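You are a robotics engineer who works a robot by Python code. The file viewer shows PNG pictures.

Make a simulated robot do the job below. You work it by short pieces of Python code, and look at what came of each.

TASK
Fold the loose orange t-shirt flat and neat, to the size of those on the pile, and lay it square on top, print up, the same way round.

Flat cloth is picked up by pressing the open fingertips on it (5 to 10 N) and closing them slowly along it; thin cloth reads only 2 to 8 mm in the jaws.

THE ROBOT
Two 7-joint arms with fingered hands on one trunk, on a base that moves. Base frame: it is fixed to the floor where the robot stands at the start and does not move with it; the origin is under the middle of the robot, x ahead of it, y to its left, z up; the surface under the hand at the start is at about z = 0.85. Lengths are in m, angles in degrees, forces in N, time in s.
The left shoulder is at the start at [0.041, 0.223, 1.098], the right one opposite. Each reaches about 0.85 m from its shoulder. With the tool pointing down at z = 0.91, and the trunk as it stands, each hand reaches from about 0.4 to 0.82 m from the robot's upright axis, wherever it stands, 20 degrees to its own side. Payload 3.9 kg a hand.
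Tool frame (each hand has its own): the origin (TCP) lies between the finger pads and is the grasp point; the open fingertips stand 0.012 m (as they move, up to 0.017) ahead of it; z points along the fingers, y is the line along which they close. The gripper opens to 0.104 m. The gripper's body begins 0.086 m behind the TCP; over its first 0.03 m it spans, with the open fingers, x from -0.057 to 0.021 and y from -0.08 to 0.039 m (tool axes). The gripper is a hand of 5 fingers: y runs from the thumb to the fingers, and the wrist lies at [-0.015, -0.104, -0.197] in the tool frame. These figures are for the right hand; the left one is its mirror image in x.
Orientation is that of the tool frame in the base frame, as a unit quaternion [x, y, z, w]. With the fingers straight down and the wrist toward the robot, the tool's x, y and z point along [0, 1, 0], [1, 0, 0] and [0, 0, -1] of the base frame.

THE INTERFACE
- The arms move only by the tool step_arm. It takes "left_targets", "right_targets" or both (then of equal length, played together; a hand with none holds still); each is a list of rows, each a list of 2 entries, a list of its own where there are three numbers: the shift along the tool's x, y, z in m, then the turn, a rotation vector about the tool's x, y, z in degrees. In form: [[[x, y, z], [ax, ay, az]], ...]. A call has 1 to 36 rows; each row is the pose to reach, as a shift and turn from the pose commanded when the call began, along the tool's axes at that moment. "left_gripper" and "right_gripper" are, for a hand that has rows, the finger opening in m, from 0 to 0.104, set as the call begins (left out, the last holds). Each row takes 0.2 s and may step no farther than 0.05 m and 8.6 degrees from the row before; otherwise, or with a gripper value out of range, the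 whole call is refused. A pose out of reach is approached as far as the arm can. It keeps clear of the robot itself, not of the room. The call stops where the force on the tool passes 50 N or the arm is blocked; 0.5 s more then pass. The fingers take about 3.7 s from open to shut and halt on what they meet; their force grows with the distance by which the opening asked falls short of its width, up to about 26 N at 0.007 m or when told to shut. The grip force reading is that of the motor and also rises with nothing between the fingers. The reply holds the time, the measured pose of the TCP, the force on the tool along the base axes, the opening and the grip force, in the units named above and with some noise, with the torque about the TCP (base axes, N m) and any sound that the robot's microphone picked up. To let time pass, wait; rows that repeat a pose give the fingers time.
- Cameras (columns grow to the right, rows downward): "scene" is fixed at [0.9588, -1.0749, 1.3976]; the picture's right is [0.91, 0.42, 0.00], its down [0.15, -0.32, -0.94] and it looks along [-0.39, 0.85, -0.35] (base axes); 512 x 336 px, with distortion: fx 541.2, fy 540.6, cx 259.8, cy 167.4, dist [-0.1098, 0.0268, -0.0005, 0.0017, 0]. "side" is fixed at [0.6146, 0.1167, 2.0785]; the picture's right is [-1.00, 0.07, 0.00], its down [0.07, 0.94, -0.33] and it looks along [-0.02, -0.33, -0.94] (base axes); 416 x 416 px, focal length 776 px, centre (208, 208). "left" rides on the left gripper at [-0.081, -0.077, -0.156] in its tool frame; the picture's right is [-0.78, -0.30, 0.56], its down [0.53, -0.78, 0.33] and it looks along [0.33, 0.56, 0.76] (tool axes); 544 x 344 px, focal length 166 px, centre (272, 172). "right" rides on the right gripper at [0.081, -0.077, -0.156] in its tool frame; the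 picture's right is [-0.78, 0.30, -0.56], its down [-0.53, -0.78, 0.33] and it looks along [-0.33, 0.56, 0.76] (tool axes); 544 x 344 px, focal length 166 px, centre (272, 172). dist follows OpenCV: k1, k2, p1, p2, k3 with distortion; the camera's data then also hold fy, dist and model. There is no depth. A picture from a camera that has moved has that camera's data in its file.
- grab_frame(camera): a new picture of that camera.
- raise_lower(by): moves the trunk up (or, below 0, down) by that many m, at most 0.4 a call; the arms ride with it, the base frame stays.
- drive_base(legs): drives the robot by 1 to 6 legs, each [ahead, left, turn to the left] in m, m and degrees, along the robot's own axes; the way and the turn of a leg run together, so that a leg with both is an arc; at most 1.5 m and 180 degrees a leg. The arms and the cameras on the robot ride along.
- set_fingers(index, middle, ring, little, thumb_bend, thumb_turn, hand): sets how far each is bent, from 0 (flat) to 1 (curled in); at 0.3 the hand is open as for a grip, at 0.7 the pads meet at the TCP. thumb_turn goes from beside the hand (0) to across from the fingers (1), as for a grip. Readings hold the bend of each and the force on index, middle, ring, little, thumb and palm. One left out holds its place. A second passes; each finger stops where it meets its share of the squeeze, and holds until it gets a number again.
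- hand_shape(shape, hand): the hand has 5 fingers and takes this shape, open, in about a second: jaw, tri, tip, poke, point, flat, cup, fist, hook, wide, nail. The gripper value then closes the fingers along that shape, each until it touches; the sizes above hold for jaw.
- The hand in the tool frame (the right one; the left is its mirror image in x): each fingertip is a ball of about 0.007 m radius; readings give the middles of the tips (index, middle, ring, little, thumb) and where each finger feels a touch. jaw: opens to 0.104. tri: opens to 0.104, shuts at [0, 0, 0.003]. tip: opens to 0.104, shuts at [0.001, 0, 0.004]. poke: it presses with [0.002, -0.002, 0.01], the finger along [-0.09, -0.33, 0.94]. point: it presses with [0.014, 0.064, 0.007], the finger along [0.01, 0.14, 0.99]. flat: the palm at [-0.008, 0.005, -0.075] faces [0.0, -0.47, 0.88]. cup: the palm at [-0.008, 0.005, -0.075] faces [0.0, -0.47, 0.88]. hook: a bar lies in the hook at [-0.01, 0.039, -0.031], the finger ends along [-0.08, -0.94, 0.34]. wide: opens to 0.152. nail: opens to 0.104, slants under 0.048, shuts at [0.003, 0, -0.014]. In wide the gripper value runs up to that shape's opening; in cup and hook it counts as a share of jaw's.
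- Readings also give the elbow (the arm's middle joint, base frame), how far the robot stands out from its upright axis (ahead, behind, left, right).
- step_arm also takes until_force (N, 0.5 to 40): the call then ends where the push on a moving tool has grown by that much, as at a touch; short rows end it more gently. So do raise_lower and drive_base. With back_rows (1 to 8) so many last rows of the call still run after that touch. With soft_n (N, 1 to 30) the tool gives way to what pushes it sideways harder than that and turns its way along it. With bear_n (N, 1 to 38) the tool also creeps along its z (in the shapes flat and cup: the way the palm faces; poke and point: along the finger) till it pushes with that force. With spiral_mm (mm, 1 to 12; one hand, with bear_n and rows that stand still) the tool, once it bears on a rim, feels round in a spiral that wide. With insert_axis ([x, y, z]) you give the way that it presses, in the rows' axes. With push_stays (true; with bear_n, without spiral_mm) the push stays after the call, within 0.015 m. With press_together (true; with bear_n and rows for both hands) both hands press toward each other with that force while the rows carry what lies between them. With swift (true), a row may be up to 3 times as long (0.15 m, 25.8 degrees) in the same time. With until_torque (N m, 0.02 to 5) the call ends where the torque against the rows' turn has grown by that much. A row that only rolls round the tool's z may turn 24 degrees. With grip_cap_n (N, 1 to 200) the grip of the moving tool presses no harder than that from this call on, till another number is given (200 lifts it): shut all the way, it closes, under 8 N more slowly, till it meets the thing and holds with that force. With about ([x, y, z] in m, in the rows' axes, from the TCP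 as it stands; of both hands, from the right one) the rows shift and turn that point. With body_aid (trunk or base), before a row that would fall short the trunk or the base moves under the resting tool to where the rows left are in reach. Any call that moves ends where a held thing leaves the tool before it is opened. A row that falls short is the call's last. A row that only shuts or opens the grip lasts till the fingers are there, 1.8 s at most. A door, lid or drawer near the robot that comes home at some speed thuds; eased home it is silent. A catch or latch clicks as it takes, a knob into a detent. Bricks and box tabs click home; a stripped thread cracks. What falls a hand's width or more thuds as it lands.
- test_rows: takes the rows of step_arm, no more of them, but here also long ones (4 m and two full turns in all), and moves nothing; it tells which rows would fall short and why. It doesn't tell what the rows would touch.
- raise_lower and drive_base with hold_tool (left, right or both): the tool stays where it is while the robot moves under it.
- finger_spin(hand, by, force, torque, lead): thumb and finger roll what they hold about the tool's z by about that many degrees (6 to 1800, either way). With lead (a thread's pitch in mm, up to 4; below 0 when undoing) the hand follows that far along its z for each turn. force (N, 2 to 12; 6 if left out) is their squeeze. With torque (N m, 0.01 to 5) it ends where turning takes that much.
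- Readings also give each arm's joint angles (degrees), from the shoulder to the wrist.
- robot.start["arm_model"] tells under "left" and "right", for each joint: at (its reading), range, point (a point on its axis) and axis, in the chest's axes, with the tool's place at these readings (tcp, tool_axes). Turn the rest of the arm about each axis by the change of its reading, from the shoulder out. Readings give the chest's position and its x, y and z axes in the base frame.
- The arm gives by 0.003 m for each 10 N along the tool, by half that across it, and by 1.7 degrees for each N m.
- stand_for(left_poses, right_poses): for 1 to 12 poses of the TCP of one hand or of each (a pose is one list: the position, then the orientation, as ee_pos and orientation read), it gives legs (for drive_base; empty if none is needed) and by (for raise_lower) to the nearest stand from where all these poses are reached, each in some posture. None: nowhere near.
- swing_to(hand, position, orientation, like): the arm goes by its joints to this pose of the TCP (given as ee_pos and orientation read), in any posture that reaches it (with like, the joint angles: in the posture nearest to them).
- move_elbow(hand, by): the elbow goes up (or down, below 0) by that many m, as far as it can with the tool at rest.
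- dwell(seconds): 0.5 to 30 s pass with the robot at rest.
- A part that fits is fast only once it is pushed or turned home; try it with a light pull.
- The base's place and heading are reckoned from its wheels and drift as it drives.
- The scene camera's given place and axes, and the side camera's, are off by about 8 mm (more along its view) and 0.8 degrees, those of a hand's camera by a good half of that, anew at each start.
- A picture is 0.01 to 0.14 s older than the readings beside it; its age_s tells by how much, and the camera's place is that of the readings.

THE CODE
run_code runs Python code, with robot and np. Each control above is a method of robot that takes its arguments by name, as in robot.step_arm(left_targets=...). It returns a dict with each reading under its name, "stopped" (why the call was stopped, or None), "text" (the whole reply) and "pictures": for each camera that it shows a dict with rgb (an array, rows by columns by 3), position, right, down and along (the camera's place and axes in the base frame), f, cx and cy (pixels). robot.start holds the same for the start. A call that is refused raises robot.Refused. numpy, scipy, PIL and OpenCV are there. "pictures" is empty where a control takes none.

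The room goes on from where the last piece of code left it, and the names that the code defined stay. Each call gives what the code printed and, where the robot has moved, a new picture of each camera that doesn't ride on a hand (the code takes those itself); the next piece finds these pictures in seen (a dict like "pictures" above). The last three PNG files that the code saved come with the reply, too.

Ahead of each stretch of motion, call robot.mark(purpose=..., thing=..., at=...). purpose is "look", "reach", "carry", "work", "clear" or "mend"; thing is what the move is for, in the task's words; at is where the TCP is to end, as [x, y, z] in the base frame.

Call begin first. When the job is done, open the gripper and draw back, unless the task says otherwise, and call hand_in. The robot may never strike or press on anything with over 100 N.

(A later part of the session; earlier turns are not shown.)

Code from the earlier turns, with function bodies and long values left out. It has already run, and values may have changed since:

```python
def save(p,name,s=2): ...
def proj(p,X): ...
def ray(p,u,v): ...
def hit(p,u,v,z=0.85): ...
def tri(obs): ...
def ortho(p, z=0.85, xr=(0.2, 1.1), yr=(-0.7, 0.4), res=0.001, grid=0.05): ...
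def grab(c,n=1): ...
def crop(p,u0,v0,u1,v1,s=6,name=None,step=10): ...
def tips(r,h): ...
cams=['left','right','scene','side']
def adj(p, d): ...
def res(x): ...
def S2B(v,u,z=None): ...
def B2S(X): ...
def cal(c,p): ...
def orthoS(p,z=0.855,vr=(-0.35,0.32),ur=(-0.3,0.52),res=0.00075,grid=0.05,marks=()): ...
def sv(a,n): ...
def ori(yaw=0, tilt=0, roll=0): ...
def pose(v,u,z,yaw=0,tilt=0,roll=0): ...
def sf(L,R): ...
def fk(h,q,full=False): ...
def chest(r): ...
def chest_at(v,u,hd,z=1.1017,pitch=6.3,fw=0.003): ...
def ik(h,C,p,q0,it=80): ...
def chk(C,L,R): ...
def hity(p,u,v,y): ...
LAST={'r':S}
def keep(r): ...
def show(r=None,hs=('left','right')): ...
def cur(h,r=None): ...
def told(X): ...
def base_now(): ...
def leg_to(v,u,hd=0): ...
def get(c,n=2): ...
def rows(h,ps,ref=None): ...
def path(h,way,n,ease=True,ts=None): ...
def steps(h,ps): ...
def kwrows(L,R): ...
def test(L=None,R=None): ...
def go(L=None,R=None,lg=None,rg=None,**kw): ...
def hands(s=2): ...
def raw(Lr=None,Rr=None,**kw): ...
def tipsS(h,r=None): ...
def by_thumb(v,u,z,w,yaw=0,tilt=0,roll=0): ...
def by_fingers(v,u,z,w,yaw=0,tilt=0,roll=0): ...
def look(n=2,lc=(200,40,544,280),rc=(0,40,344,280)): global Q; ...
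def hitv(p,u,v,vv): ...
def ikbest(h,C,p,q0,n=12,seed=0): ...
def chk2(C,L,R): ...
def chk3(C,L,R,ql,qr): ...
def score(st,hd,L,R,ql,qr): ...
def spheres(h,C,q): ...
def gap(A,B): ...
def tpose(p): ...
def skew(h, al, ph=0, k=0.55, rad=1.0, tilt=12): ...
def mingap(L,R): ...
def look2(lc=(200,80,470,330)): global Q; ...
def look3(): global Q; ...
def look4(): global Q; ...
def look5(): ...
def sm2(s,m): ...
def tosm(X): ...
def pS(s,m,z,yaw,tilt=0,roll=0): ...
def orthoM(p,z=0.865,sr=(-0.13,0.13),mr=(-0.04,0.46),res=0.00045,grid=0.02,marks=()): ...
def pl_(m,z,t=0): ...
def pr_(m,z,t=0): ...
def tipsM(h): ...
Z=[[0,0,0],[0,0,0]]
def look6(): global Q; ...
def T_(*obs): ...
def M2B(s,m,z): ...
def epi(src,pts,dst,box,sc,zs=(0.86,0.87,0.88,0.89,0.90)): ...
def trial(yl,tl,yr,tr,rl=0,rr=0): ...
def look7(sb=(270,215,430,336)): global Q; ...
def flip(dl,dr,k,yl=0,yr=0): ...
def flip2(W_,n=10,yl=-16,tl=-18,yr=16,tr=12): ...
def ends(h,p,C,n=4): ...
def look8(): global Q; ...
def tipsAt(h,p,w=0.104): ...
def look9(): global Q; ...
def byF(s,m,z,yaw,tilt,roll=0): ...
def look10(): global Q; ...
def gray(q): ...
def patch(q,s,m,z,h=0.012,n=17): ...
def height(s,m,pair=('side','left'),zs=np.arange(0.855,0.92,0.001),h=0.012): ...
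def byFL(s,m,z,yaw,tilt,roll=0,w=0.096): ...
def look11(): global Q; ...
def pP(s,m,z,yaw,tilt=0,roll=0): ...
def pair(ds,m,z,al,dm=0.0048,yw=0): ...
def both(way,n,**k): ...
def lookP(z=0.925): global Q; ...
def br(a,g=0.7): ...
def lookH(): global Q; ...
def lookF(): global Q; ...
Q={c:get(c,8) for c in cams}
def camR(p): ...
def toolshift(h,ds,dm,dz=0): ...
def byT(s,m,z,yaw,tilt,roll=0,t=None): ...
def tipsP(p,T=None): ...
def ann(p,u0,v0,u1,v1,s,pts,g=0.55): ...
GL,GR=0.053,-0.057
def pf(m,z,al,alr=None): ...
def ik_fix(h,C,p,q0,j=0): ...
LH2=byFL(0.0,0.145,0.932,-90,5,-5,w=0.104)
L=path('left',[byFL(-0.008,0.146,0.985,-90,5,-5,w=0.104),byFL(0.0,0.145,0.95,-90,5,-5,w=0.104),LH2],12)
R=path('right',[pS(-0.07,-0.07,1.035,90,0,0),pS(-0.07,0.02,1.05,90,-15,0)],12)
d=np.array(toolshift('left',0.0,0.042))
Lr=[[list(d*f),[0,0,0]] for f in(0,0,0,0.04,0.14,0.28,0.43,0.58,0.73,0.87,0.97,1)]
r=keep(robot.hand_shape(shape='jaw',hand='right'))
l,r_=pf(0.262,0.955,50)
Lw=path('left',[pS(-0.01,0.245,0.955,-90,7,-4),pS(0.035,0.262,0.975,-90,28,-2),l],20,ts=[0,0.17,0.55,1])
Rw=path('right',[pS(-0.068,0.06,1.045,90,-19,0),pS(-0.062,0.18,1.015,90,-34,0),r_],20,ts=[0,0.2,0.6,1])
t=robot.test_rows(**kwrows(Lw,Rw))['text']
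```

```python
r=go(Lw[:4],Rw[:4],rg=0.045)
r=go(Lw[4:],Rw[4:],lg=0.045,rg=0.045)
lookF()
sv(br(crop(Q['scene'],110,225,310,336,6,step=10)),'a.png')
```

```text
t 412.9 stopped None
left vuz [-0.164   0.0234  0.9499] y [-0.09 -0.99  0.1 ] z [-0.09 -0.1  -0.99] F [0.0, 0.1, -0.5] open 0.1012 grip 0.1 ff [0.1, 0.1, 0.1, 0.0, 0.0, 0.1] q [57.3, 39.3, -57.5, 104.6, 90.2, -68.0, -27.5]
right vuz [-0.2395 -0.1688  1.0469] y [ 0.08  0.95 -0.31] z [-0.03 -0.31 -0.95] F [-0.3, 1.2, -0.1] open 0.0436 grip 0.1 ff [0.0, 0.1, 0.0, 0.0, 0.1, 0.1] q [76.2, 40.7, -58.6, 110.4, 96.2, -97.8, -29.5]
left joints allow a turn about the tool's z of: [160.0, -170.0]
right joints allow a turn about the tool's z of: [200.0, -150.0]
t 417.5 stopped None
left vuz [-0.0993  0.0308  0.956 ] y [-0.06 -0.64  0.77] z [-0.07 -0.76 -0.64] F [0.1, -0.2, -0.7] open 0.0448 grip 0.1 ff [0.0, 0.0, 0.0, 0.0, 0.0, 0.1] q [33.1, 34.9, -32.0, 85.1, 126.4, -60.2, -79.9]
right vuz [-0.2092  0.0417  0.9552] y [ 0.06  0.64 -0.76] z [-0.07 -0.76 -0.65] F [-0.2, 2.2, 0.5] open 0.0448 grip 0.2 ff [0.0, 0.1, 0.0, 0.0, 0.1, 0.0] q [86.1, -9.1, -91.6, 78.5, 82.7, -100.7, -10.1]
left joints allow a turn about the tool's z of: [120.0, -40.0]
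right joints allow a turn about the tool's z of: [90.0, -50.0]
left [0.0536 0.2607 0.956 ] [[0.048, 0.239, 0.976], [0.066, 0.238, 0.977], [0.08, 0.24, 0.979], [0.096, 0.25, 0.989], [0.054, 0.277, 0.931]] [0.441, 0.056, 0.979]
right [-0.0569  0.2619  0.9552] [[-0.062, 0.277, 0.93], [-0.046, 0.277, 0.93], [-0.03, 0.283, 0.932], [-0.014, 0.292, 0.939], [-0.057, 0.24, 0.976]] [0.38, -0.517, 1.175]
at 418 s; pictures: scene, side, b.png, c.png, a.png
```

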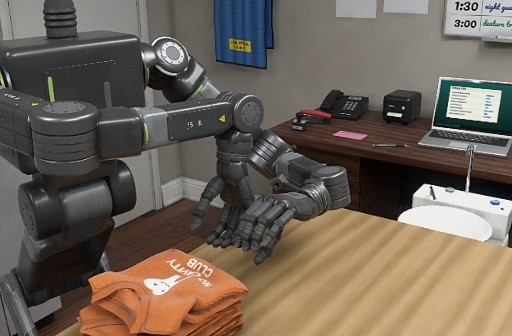

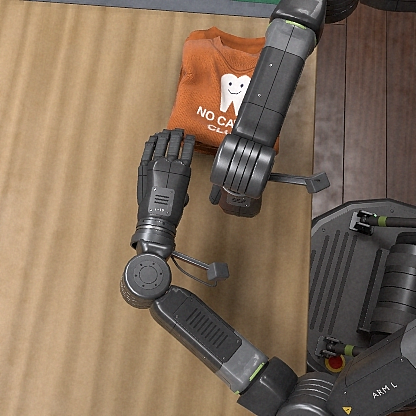

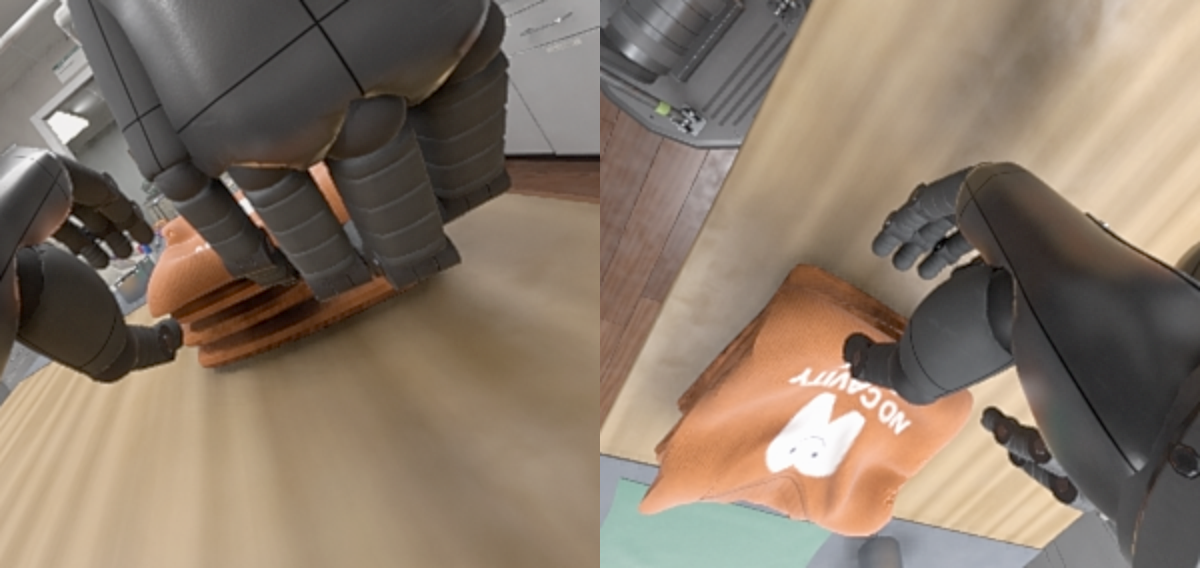

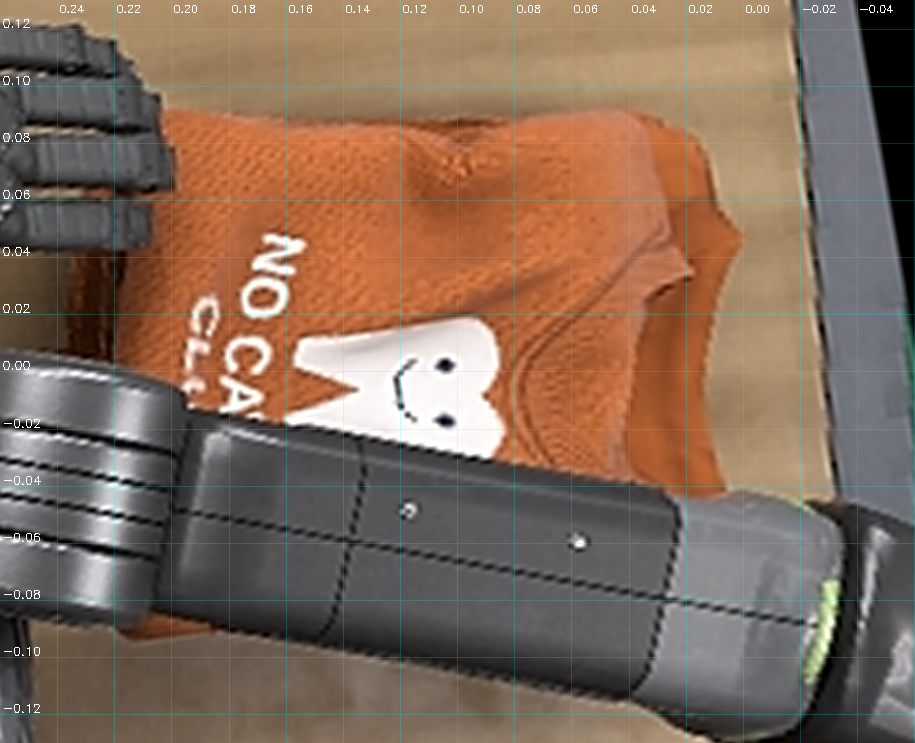

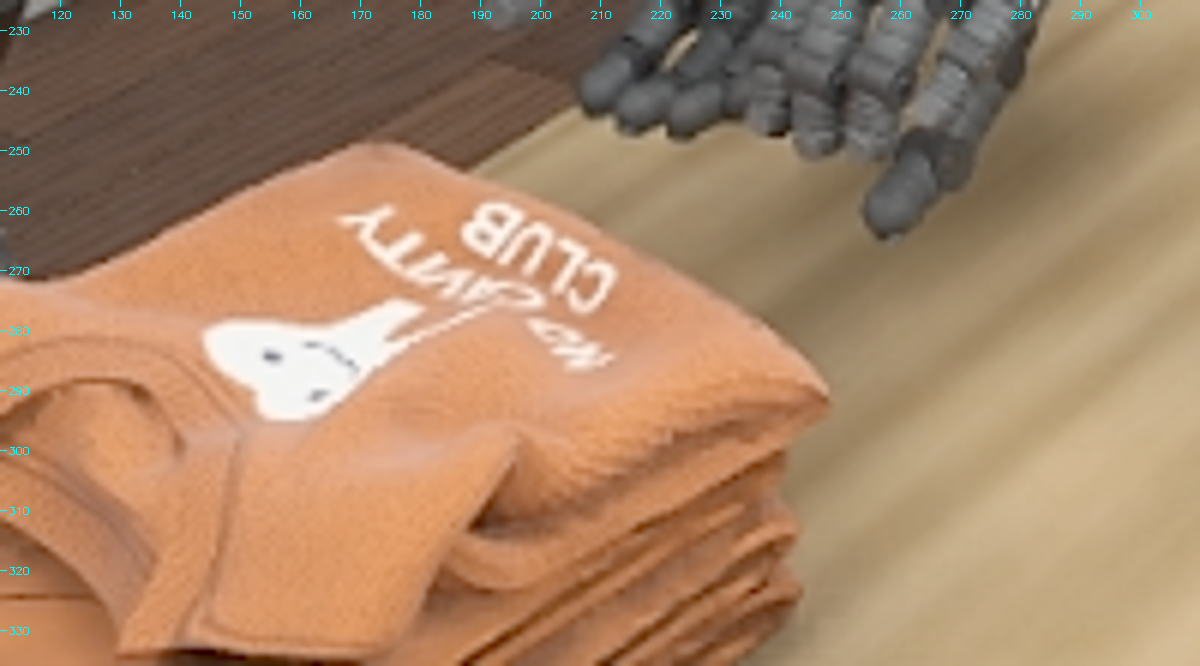

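```python
Q={c:get(c,8) for c in cams}
sv(br(crop(Q['right'],195,175,335,295,7,step=10)),'a.png')
sv(br(crop(Q['left'],255,150,385,255,8,step=10)),'b.png')
for nm,obs in [('far corner',[('scene',248,291.5),('left',274.5,211)]),('far corner',[('scene',248,291.5),('right',314,259)]),('near corner',[('scene',174,249.5),('side',275,155)]),('near corner',[('scene',174,249.5),('right',223,200)])]:
    print(nm,end=' ');T_(*obs)
for s,m in[(0.0,0.19),(0.015,0.19),(0.03,0.165),(-0.04,0.17)]: print(s,m,height(s,m,pair=('scene','side'),zs=np.arange(0.91,0.96,0.001)),height(s,m,pair=('scene','right'),zs=np.arange(0.91,0.96,0.001)))
```

```text
far corner [0.0937 0.198  0.9263] [[-2.1, -0.6], [-1.3, 1.8]]
far corner [0.0883 0.2048 0.9184] [[-1.8, 0.6], [1.8, -0.1]]
near corner [-0.0904  0.2185  0.9285] [[1.3, 0.3], [1.3, -0.9]]
near corner [-0.0968  0.2222  0.9253] [[0.6, 0.1], [-0.9, 0.2]]
0.0 0.19 (0.952, 0.33) (0.944, 0.48)
0.015 0.19 (0.917, 0.6) (0.951, 0.6)
0.03 0.165 (0.931, 0.44) (0.934, 0.56)
-0.04 0.17 (0.944, 0.37) (0.917, 0.56)
at 418 s; pictures: a.png, b.png
```

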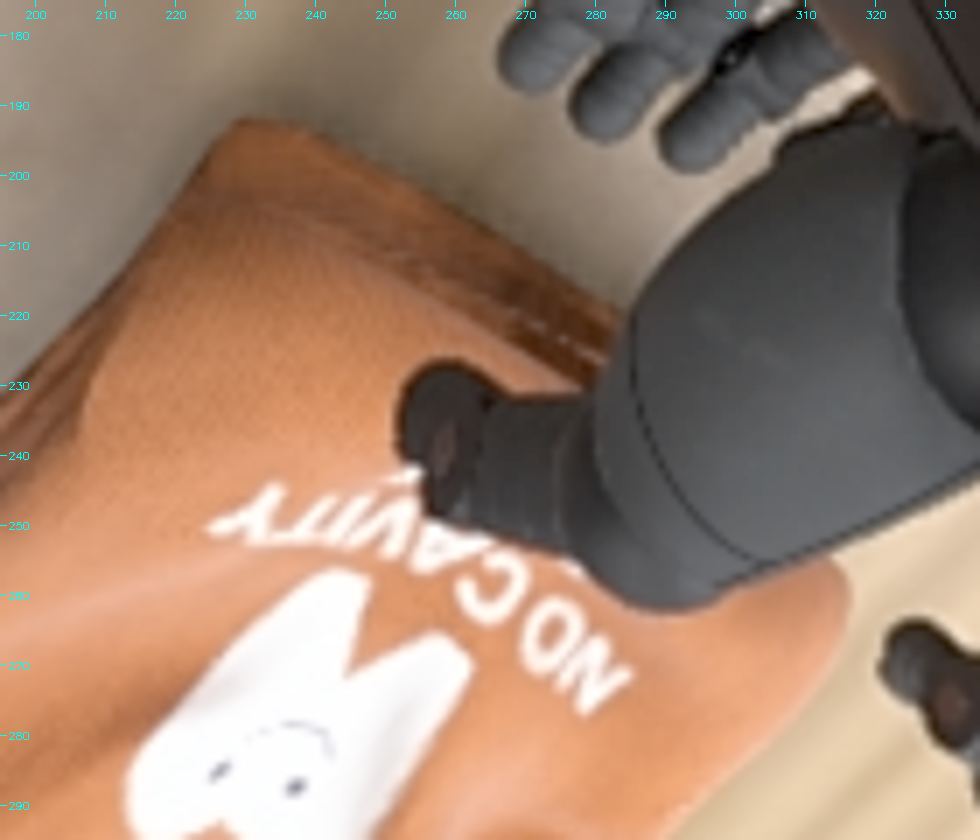

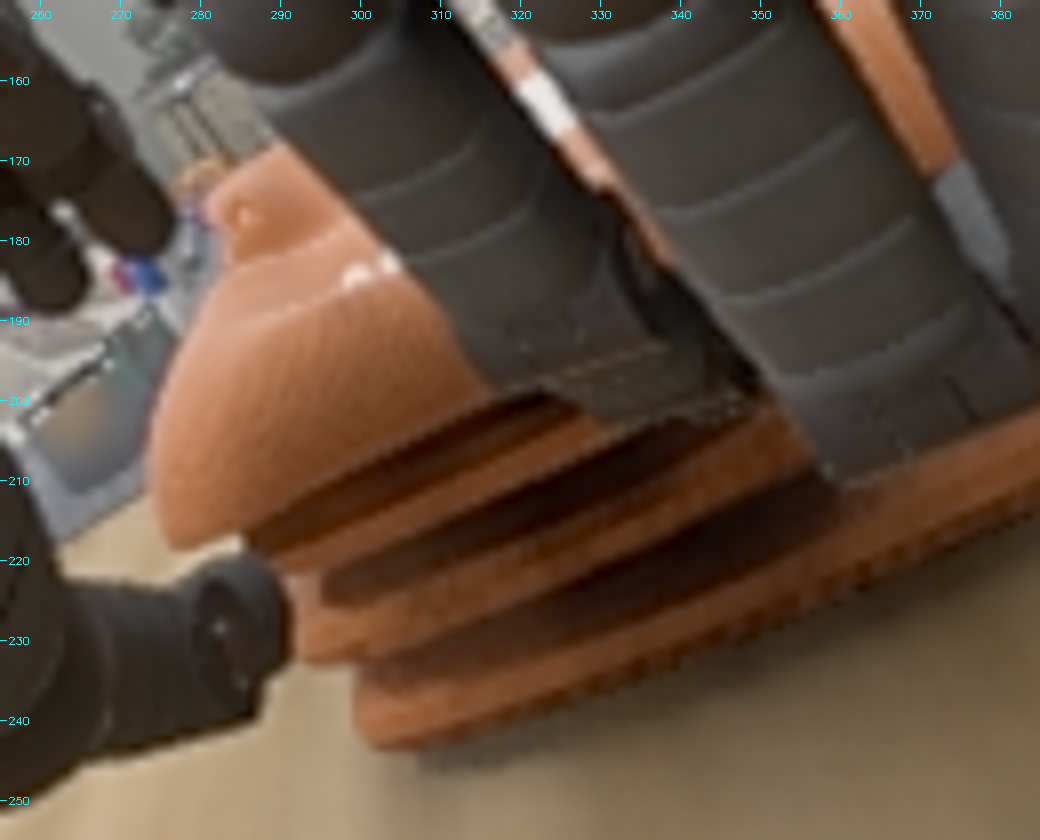

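```python
FL=np.array(LAST['r']['left_fingertips']);FR=np.array(LAST['r']['right_fingertips'])
def upL(m,z,al,s=GL):   # left by middle fingertip (upper digit)
    R_=pS(0,0,0,-90,al,0)[1];p=M2B(s,m,z)-R_@(FL[1]*[0,1,1]);return (p,R_)
def upR(m,z,al,s=GR):   # right by thumb tip (upper digit)
    R_=pS(0,0,0,90,-al,0)[1];p=M2B(s,m,z)-R_@(FR[4]*[0,1,1]);return (p,R_)
robot.mark(purpose='work',thing='fold of the orange t-shirt',at=list(map(float,pS(0,0.22,0.91,0)[0])))
ts=[0,0.33,0.47,0.58,0.66,1]
L=path('left',[upL(0.19,0.962,46),upL(0.178,0.944,45),upL(0.178,0.928,45),upL(0.1795,0.9255,45),upL(0.2,0.9255,45)],18,ts=ts)
R=path('right',[upR(0.192,0.962,46),upR(0.18,0.944,45),upR(0.18,0.928,45),upR(0.181,0.9255,45),upR(0.196,0.9255,45)],18,ts=ts)
print(steps('left',L),steps('right',R),mingap(L,R));t=robot.test_rows(**kwrows(L,R))['text'];print(t[:40])
for i in(5,7,9,11,17): print(tipsP(L[i],FL)[4],tipsP(L[i],FL)[1],tipsP(R[i],FR)[1],tipsP(R[i],FR)[4])
if t.startswith('every row') and min(mingap(L,R))>0.015:
    r=go(L,R)
    lookF()
    sv(br(crop(Q['scene'],110,225,310,336,6,step=10)),'a.png')
```

```text
(np.float64(0.011), np.float64(0.8)) (np.float64(0.011), np.float64(0.7)) [0.022, 0.022, 0.022, 0.022, 0.022, 0.022, 0.022, 0.022, 0.022, 0.022, 0.022, 0.022, 0.022, 0.022, 0.022, 0.022, 0.022, 0.023]
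every row is in reach
left fingertips at
[0.053, 0.236, 0.921] [0.065, 0.194, 0.964] [-0.046, 0.235, 0.921] [-0.057, 0.196, 0.964]
[0.053, 0.223, 0.907] [0.065, 0.18, 0.95] [-0.046, 0.222, 0.907] [-0.057, 0.182, 0.95]
[0.053, 0.222, 0.887] [0.065, 0.178, 0.929] [-0.046, 0.22, 0.886] [-0.057, 0.18, 0.929]
[0.053, 0.224, 0.883] [0.065, 0.181, 0.926] [-0.046, 0.222, 0.883] [-0.057, 0.182, 0.926]
[0.053, 0.244, 0.883] [0.065, 0.2, 0.926] [-0.046, 0.236, 0.883] [-0.057, 0.196, 0.926]
t 421.5 stopped None
left vuz [-0.1037 -0.0056  0.9084] y [-0.06 -0.7   0.71] z [-0.06 -0.71 -0.7 ] F [-0.1, -1.7, 3.4] open 0.044 grip 0.0 ff [0.1, 0.0, 0.1, 0.0, 0.0, 0.0] q [34.0, 30.6, -37.3, 81.5, 120.6, -56.6, -80.7]
right vuz [-0.2135 -0.0016  0.9077] y [ 0.05  0.7  -0.71] z [-0.06 -0.71 -0.7 ] F [-0.8, 0.6, 3.1] open 0.0448 grip 0.0 ff [0.0, 0.1, 0.0, 0.0, 0.1, 0.1] q [81.6, 0.9, -93.5, 86.8, 79.1, -94.1, -11.5]
left joints allow a turn about the tool's z of: [120.0, -40.0]
right joints allow a turn about the tool's z of: [110.0, -70.0]
left [0.0524 0.224  0.9084] [[0.046, 0.201, 0.928], [0.063, 0.2, 0.927], [0.08, 0.202, 0.93], [0.095, 0.211, 0.94], [0.052, 0.243, 0.884]] [0.442, 0.031, 0.969]
right [-0.0573  0.2185  0.9077] [[-0.063, 0.236, 0.884], [-0.047, 0.236, 0.884], [-0.031, 0.241, 0.886], [-0.014, 0.25, 0.893], [-0.057, 0.194, 0.928]] [0.362, -0.571, 1.147]
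at 422 s; pictures: scene, side, b.png, c.png, a.png
```

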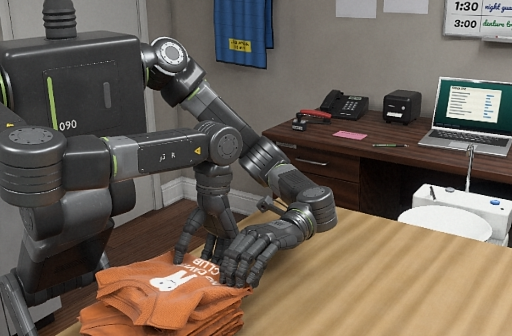

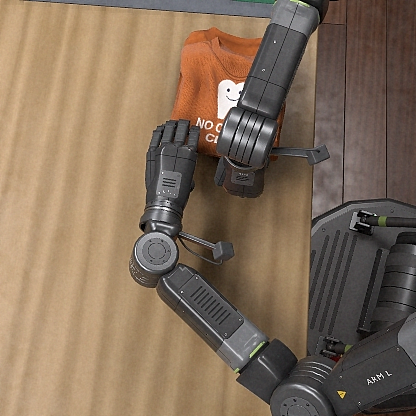

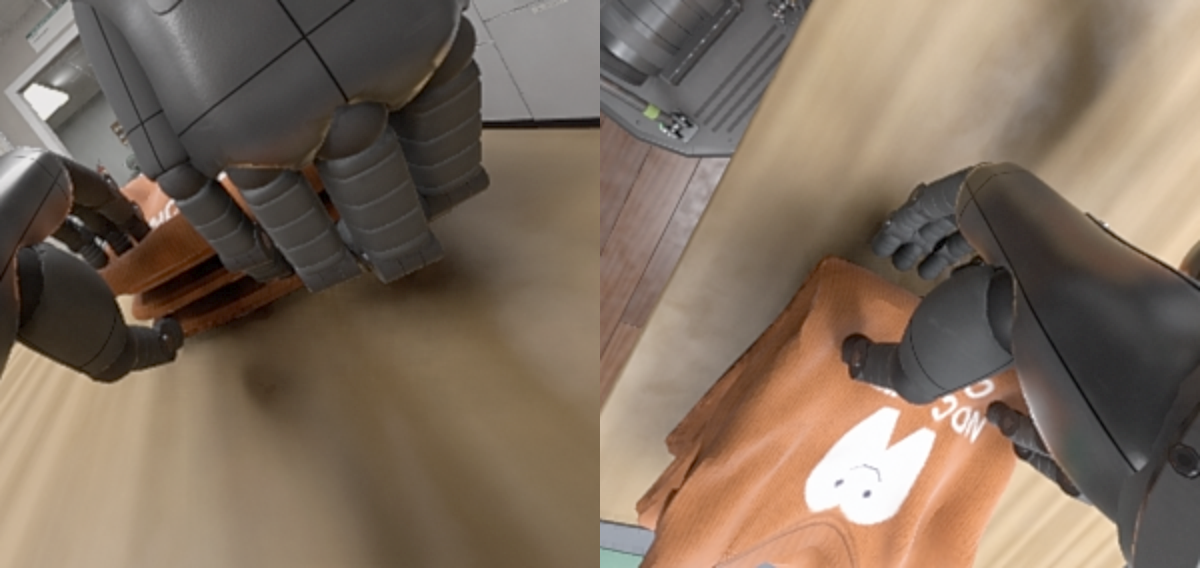

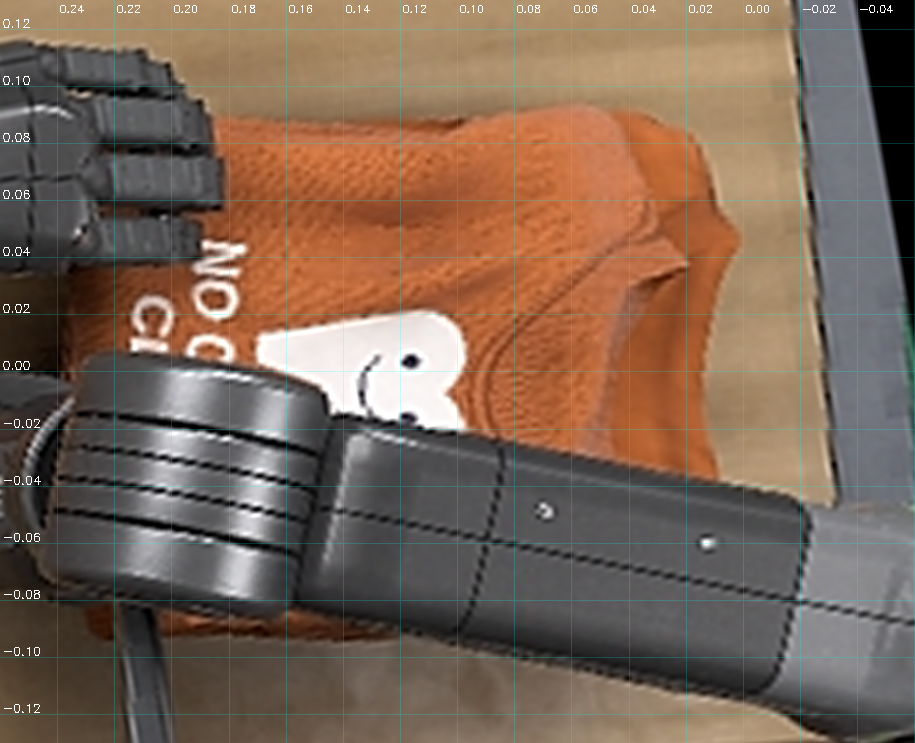

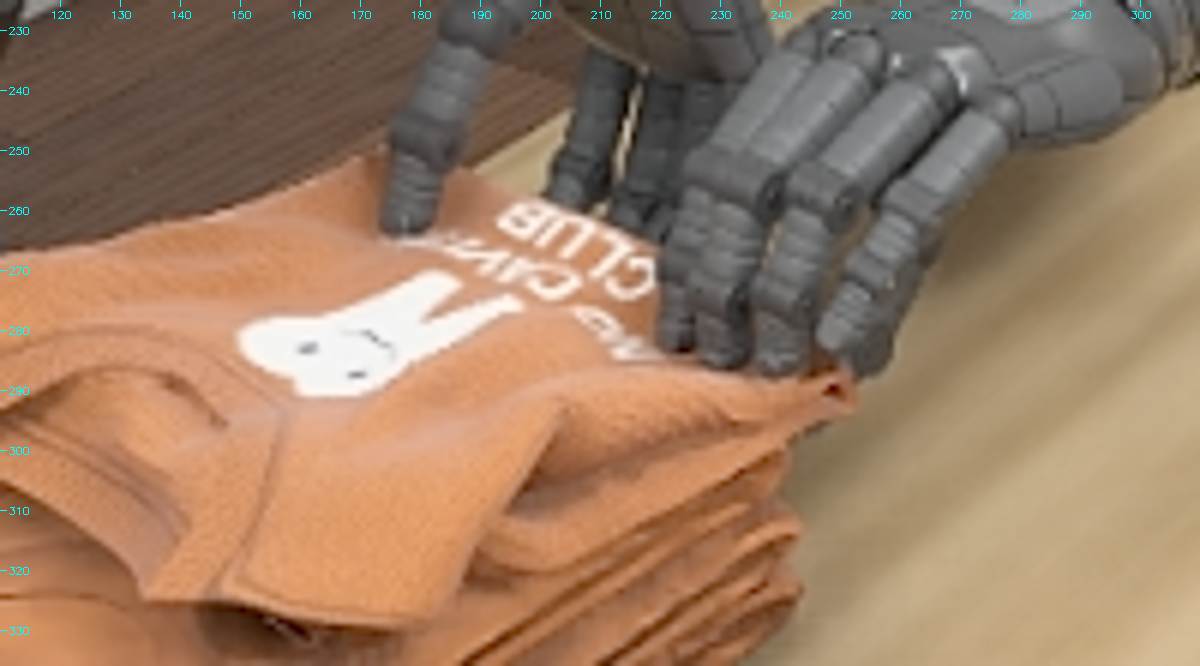

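```python
def loL(m,z,al,s=GL):
    R_=pS(0,0,0,-90,al,0)[1];return (M2B(s,m,z)-R_@(FL[4]*[0,1,1]),R_)
def loR(m,z,al,s=GR):
    R_=pS(0,0,0,90,-al,0)[1];return (M2B(s,m,z)-R_@(FR[1]*[0,1,1]),R_)
robot.mark(purpose='reach',thing='fold of the orange t-shirt',at=list(map(float,pS(0,0.195,0.945,0)[0])))
ts=[0,0.22,0.42,0.6,0.8,1]
L=path('left',[loL(0.24,0.896,48),loL(0.226,0.900,54),loL(0.213,0.901,55),loL(0.2125,0.912,54),loL(0.209,0.924,52)],14,ts=ts)
R=path('right',[loR(0.234,0.896,48),loR(0.224,0.900,54),loR(0.213,0.901,55),loR(0.2125,0.912,54),loR(0.210,0.924,52)],14,ts=ts)
print(steps('left',L),steps('right',R),mingap(L,R));t=robot.test_rows(**kwrows(L,R))['text'];print(t[:40])
for i in(2,4,6,8,10,13): print(tipsP(L[i],FL)[4],tipsP(L[i],FL)[1],tipsP(R[i],FR)[1],tipsP(R[i],FR)[4])
if t.startswith('every row') and min(mingap(L,R))>0.015:
    r=go(L,R)
    lookF()
    sv(br(crop(Q['scene'],130,215,300,336,6,step=10)),'a.png')
    sv(np.hstack([br(crop(Q['left'],215,130,345,260,5,step=0)),br(crop(Q['right'],195,150,325,280,5,step=0))]),'b.png')
```

```text
(np.float64(0.007), np.float64(2.6)) (np.float64(0.006), np.float64(2.6)) [0.022, 0.022, 0.022, 0.022, 0.022, 0.022, 0.022, 0.022, 0.022, 0.022, 0.022, 0.022, 0.022, 0.022]
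every row is in reach
left fingertips at
[0.053, 0.241, 0.894] [0.065, 0.199, 0.938] [-0.046, 0.234, 0.894] [-0.057, 0.196, 0.938]
[0.053, 0.234, 0.899] [0.065, 0.195, 0.945] [-0.046, 0.23, 0.899] [-0.057, 0.194, 0.945]
[0.053, 0.219, 0.9] [0.065, 0.183, 0.949] [-0.046, 0.218, 0.9] [-0.057, 0.186, 0.949]
[0.053, 0.213, 0.904] [0.065, 0.177, 0.953] [-0.046, 0.213, 0.904] [-0.057, 0.18, 0.952]
[0.053, 0.212, 0.914] [0.065, 0.176, 0.962] [-0.046, 0.212, 0.914] [-0.057, 0.179, 0.962]
[0.053, 0.209, 0.924] [0.065, 0.171, 0.971] [-0.046, 0.21, 0.924] [-0.057, 0.175, 0.971]
t 425.0 stopped None
left vuz [-0.1058 -0.0364  0.9476] y [-0.05 -0.62  0.78] z [-0.07 -0.78 -0.62] F [0.0, 0.0, -0.6] open 0.0456 grip 0.1 ff [0.0, 0.0, 0.0, 0.0, 0.0, 0.0] q [34.8, 26.6, -35.3, 82.5, 122.0, -55.8, -79.6]
right vuz [-0.2156 -0.0237  0.9487] y [ 0.06  0.61 -0.79] z [-0.07 -0.78 -0.62] F [0.0, 2.2, 0.6] open 0.0448 grip 0.0 ff [0.0, 0.0, 0.0, 0.1, 0.0, 0.2] q [85.8, 0.9, -92.6, 88.3, 81.8, -101.7, -10.3]
left joints allow a turn about the tool's z of: [120.0, -40.0]
right joints allow a turn about the tool's z of: [100.0, -70.0]
left [0.053  0.1932 0.9476] [[0.047, 0.172, 0.969], [0.064, 0.172, 0.969], [0.08, 0.174, 0.971], [0.096, 0.183, 0.98], [0.053, 0.21, 0.921]] [0.443, 0.009, 0.963]
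right [-0.0575  0.1962  0.9487] [[-0.063, 0.211, 0.923], [-0.046, 0.212, 0.923], [-0.031, 0.216, 0.925], [-0.014, 0.225, 0.931], [-0.057, 0.176, 0.97]] [0.365, -0.572, 1.171]
at 425 s; pictures: scene, side, c.png, a.png, b.png
```

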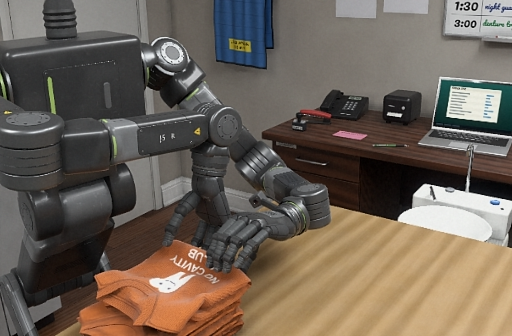

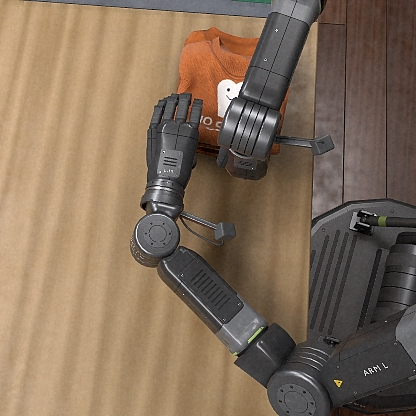

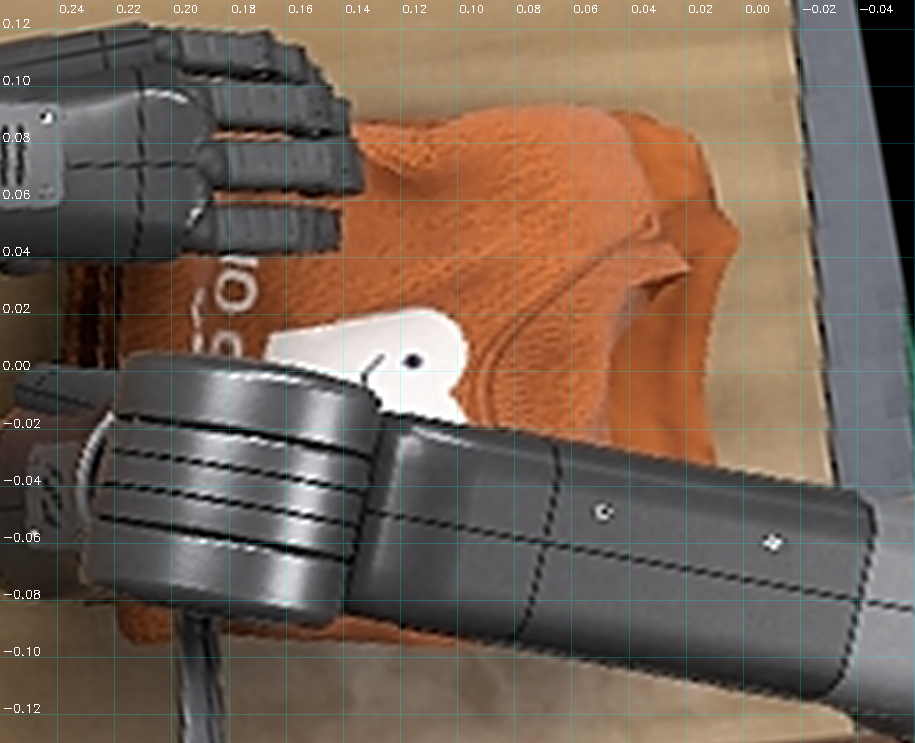

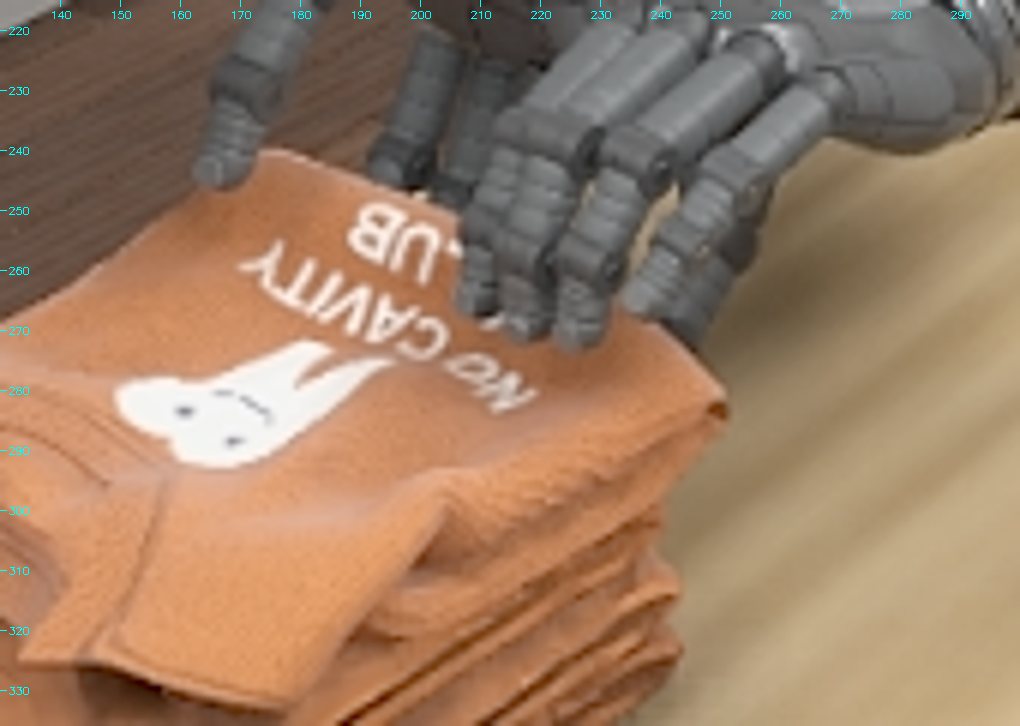

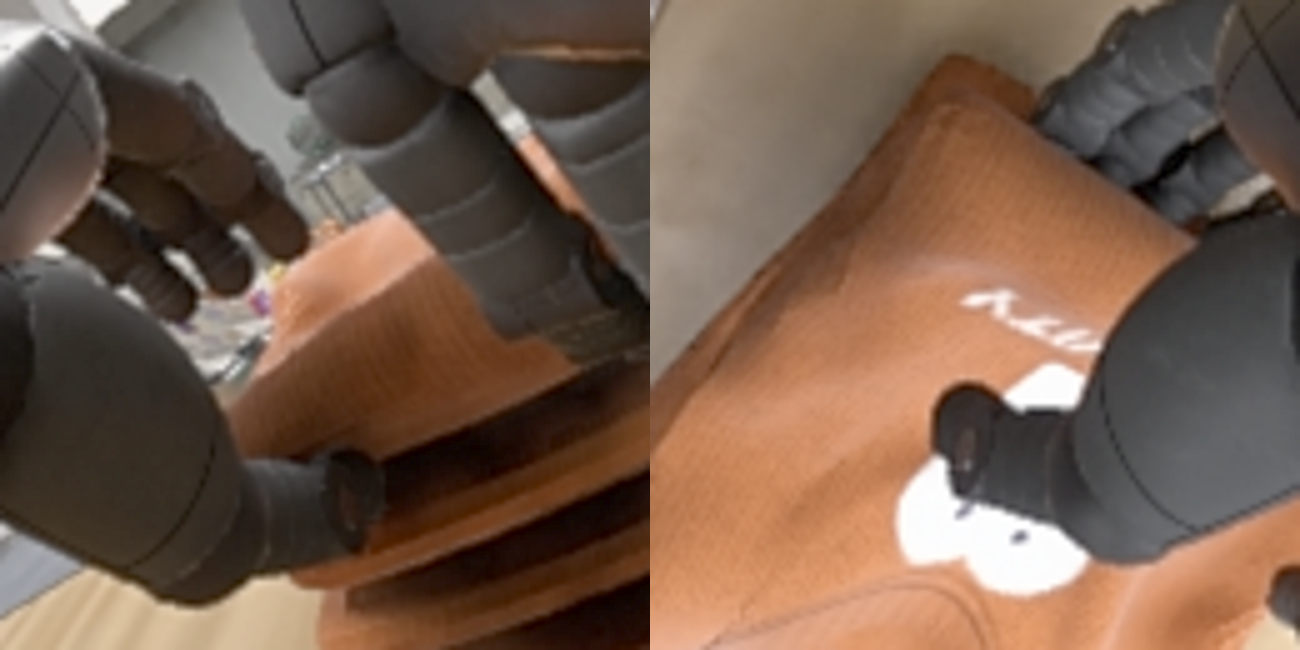

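```python
r=raw([Z]*9,[Z]*9,left_gripper=0.0,right_gripper=0.0)
def lookG(box=(130,200,300,336)):
    lookF()
    sv(br(crop(Q['scene'],*box,6,step=10)),'a.png')
    sv(np.hstack([br(crop(Q['left'],215,130,375,290,4,step=0)),br(crop(Q['right'],185,140,345,300,4,step=0))]),'b.png')
lookG()
```

```text
t 429.5 stopped None
left vuz [-0.1059 -0.0363  0.9474] y [-0.05 -0.62  0.78] z [-0.07 -0.78 -0.62] F [-0.6, 0.1, -0.5] open 0.0 grip 26.3 ff [0.1, 0.0, 0.1, 0.0, 0.1, 0.0] q [34.7, 26.6, -35.2, 82.5, 122.0, -55.8, -79.6]
right vuz [-0.2153 -0.0237  0.9487] y [ 0.06  0.61 -0.79] z [-0.07 -0.78 -0.62] F [0.4, 2.4, 0.3] open 0.0 grip 25.5 ff [0.0, 0.0, 0.1, 0.0, 0.0, 0.0] q [85.8, 0.9, -92.6, 88.2, 81.9, -101.7, -10.4]
left [0.0529 0.1933 0.9474] [[0.048, 0.186, 0.95], [0.064, 0.186, 0.95], [0.081, 0.191, 0.949], [0.096, 0.202, 0.956], [0.053, 0.198, 0.937]] [0.443, 0.009, 0.963]
right [-0.0572  0.1963  0.9487] [[-0.064, 0.195, 0.942], [-0.046, 0.193, 0.943], [-0.028, 0.197, 0.949], [-0.014, 0.207, 0.954], [-0.057, 0.185, 0.958]] [0.366, -0.572, 1.171]
at 430 s; pictures: scene, side, c.png, a.png, b.png
```

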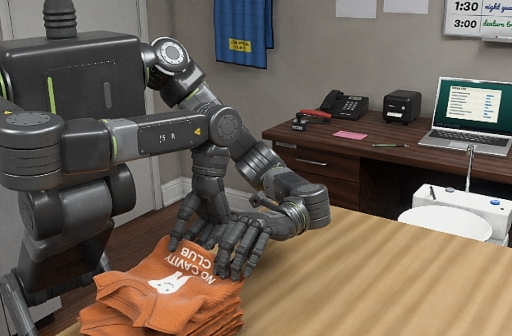

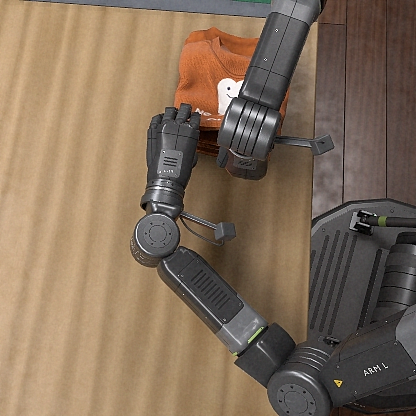

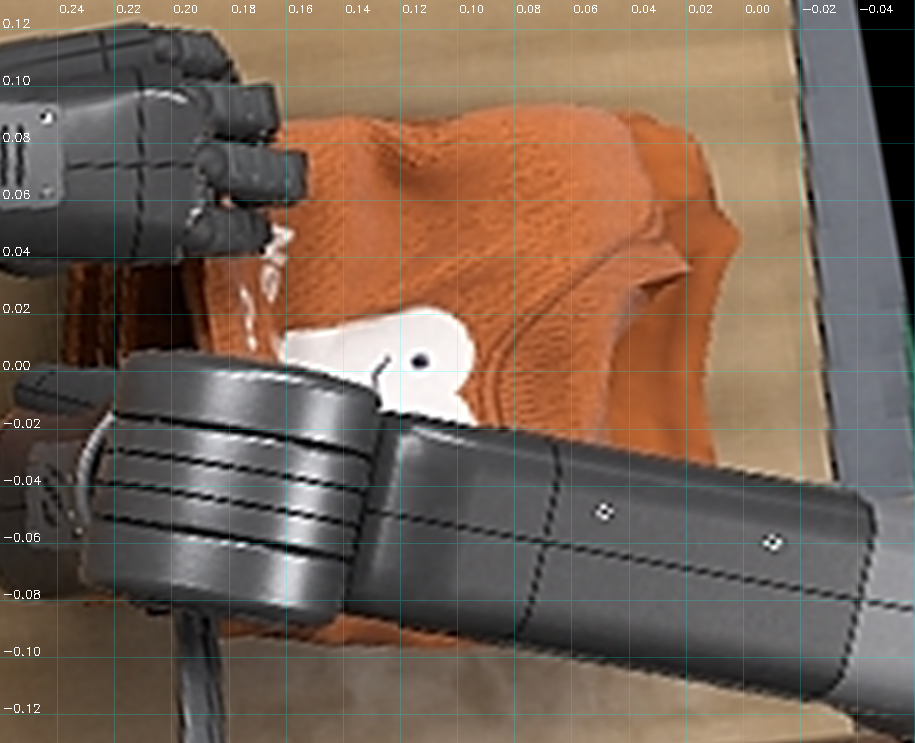

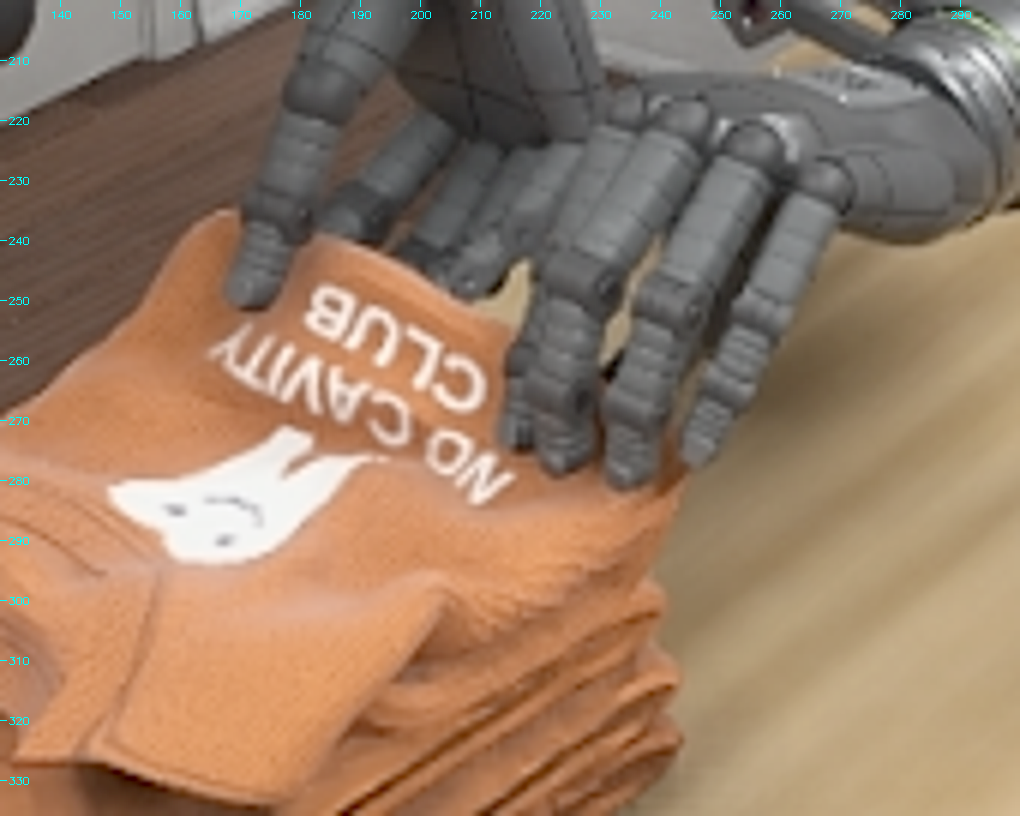

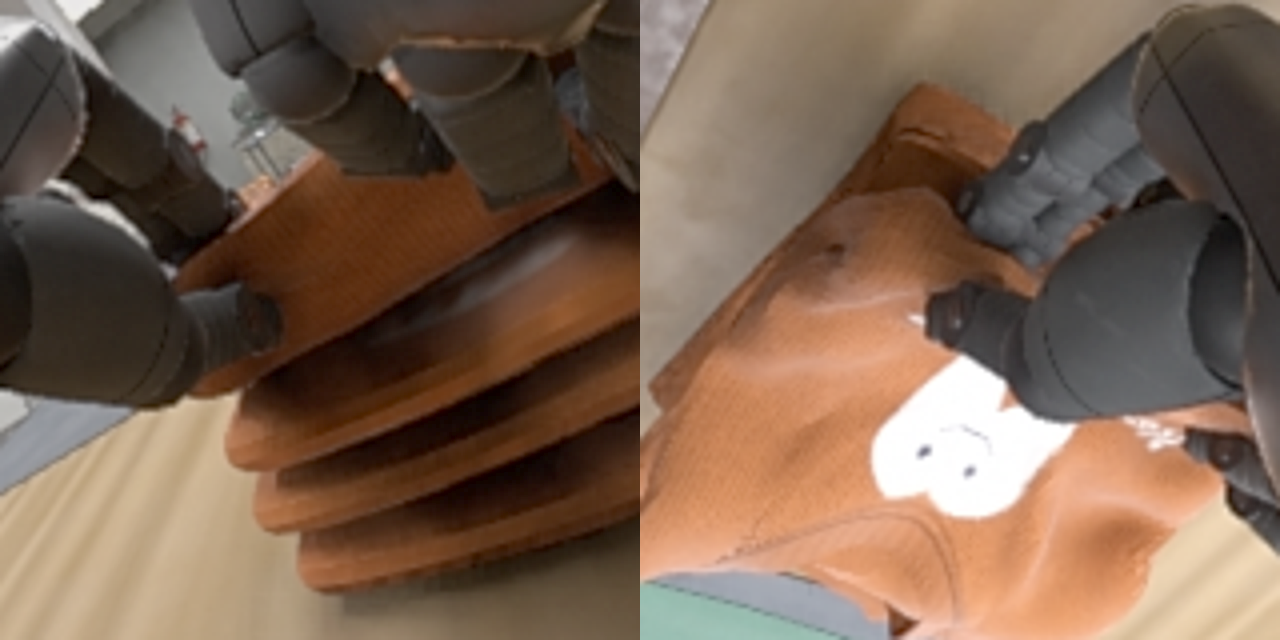

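```python
DM=0.0015
def bothF(way,n,**k):
    P=[(pS(GL+ds,m-DM,z-0.0005,-90,al,0),pS(GR+ds,m+DM,z+0.0005,90,-al,0)) for ds,m,z,al in way]
    d=np.r_[0,np.cumsum(np.linalg.norm(np.diff(np.array([(cur('left')[0]+cur('right')[0])/2]+[(p[0][0]+p[1][0])/2 for p in P]),axis=0),axis=1)+1e-4)]
    ts=k.pop('ts',d/d[-1])
    return path('left',[p[0] for p in P],n,ts=ts,**k),path('right',[p[1] for p in P],n,ts=ts,**k)
robot.mark(purpose='mend',thing='folded orange t-shirt',at=list(map(float,pS(0,0.15,1.15,0)[0])))
L,R=bothF([(0,0.205,0.975,44),(0,0.198,1.03,28),(0,0.178,1.09,13),(0,0.15,1.15,4)],20)
print(steps('left',L),steps('right',R),mingap(L,R));t=robot.test_rows(**kwrows(L,R))['text'];print(t[:40])
def lookV(box=(130,130,300,320)):
    global Q
    Q={c:get(c,5) for c in cams}
    sv(br(crop(Q['scene'],*box,5,step=10)),'a.png')
    sv(br(crop(Q['left'],215,110,415,310,5,step=10)),'b.png');sv(br(crop(Q['right'],165,120,365,320,5,step=10)),'c.png')
    for h in('left','right'): print(h,tosm(cur(h)[0]),LAST['r'][h+'_elbow'])
if t.startswith('every row') and min(mingap(L,R))>0.015:
    r=go(L,R)
    lookV()
```

```text
(np.float64(0.013), np.float64(3.7)) (np.float64(0.013), np.float64(3.7)) [0.022, 0.022, 0.022, 0.022, 0.022, 0.022, 0.021, 0.021, 0.021, 0.021, 0.021, 0.021, 0.021, 0.021, 0.021, 0.021, 0.021, 0.021, 0.021, 0.021]
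every row is in reach
left fingertips at
t 434.7 stopped None
left vuz [-0.1105 -0.0815  1.1497] y [-0.09 -0.99  0.07] z [-0.   -0.07 -1.  ] F [-0.4, 0.1, -0.7] open 0.0 grip 26.1 ff [0.0, 0.0, 0.1, 0.0, 0.0, 0.1] q [89.0, 18.2, -60.3, 80.3, 96.9, -79.9, -20.3]
right vuz [-0.219  -0.0692  1.1503] y [ 0.09  0.99 -0.07] z [-0.01 -0.07 -1.  ] F [0.4, 0.5, -0.6] open 0.0 grip 26.4 ff [0.0, 0.0, 0.1, 0.0, 0.0, 0.0] q [88.3, 29.7, -57.4, 101.9, 107.5, -90.6, -21.5]
left joints allow a turn about the tool's z of: [70.0, -90.0]
right joints allow a turn about the tool's z of: [210.0, -80.0]
left [0.0522 0.1478 1.1497] [0.552, -0.09, 1.201]
right [-0.0569  0.1507  1.1503] [0.273, -0.71, 1.199]
at 436 s; pictures: scene, side, a.png, b.png, c.png
```

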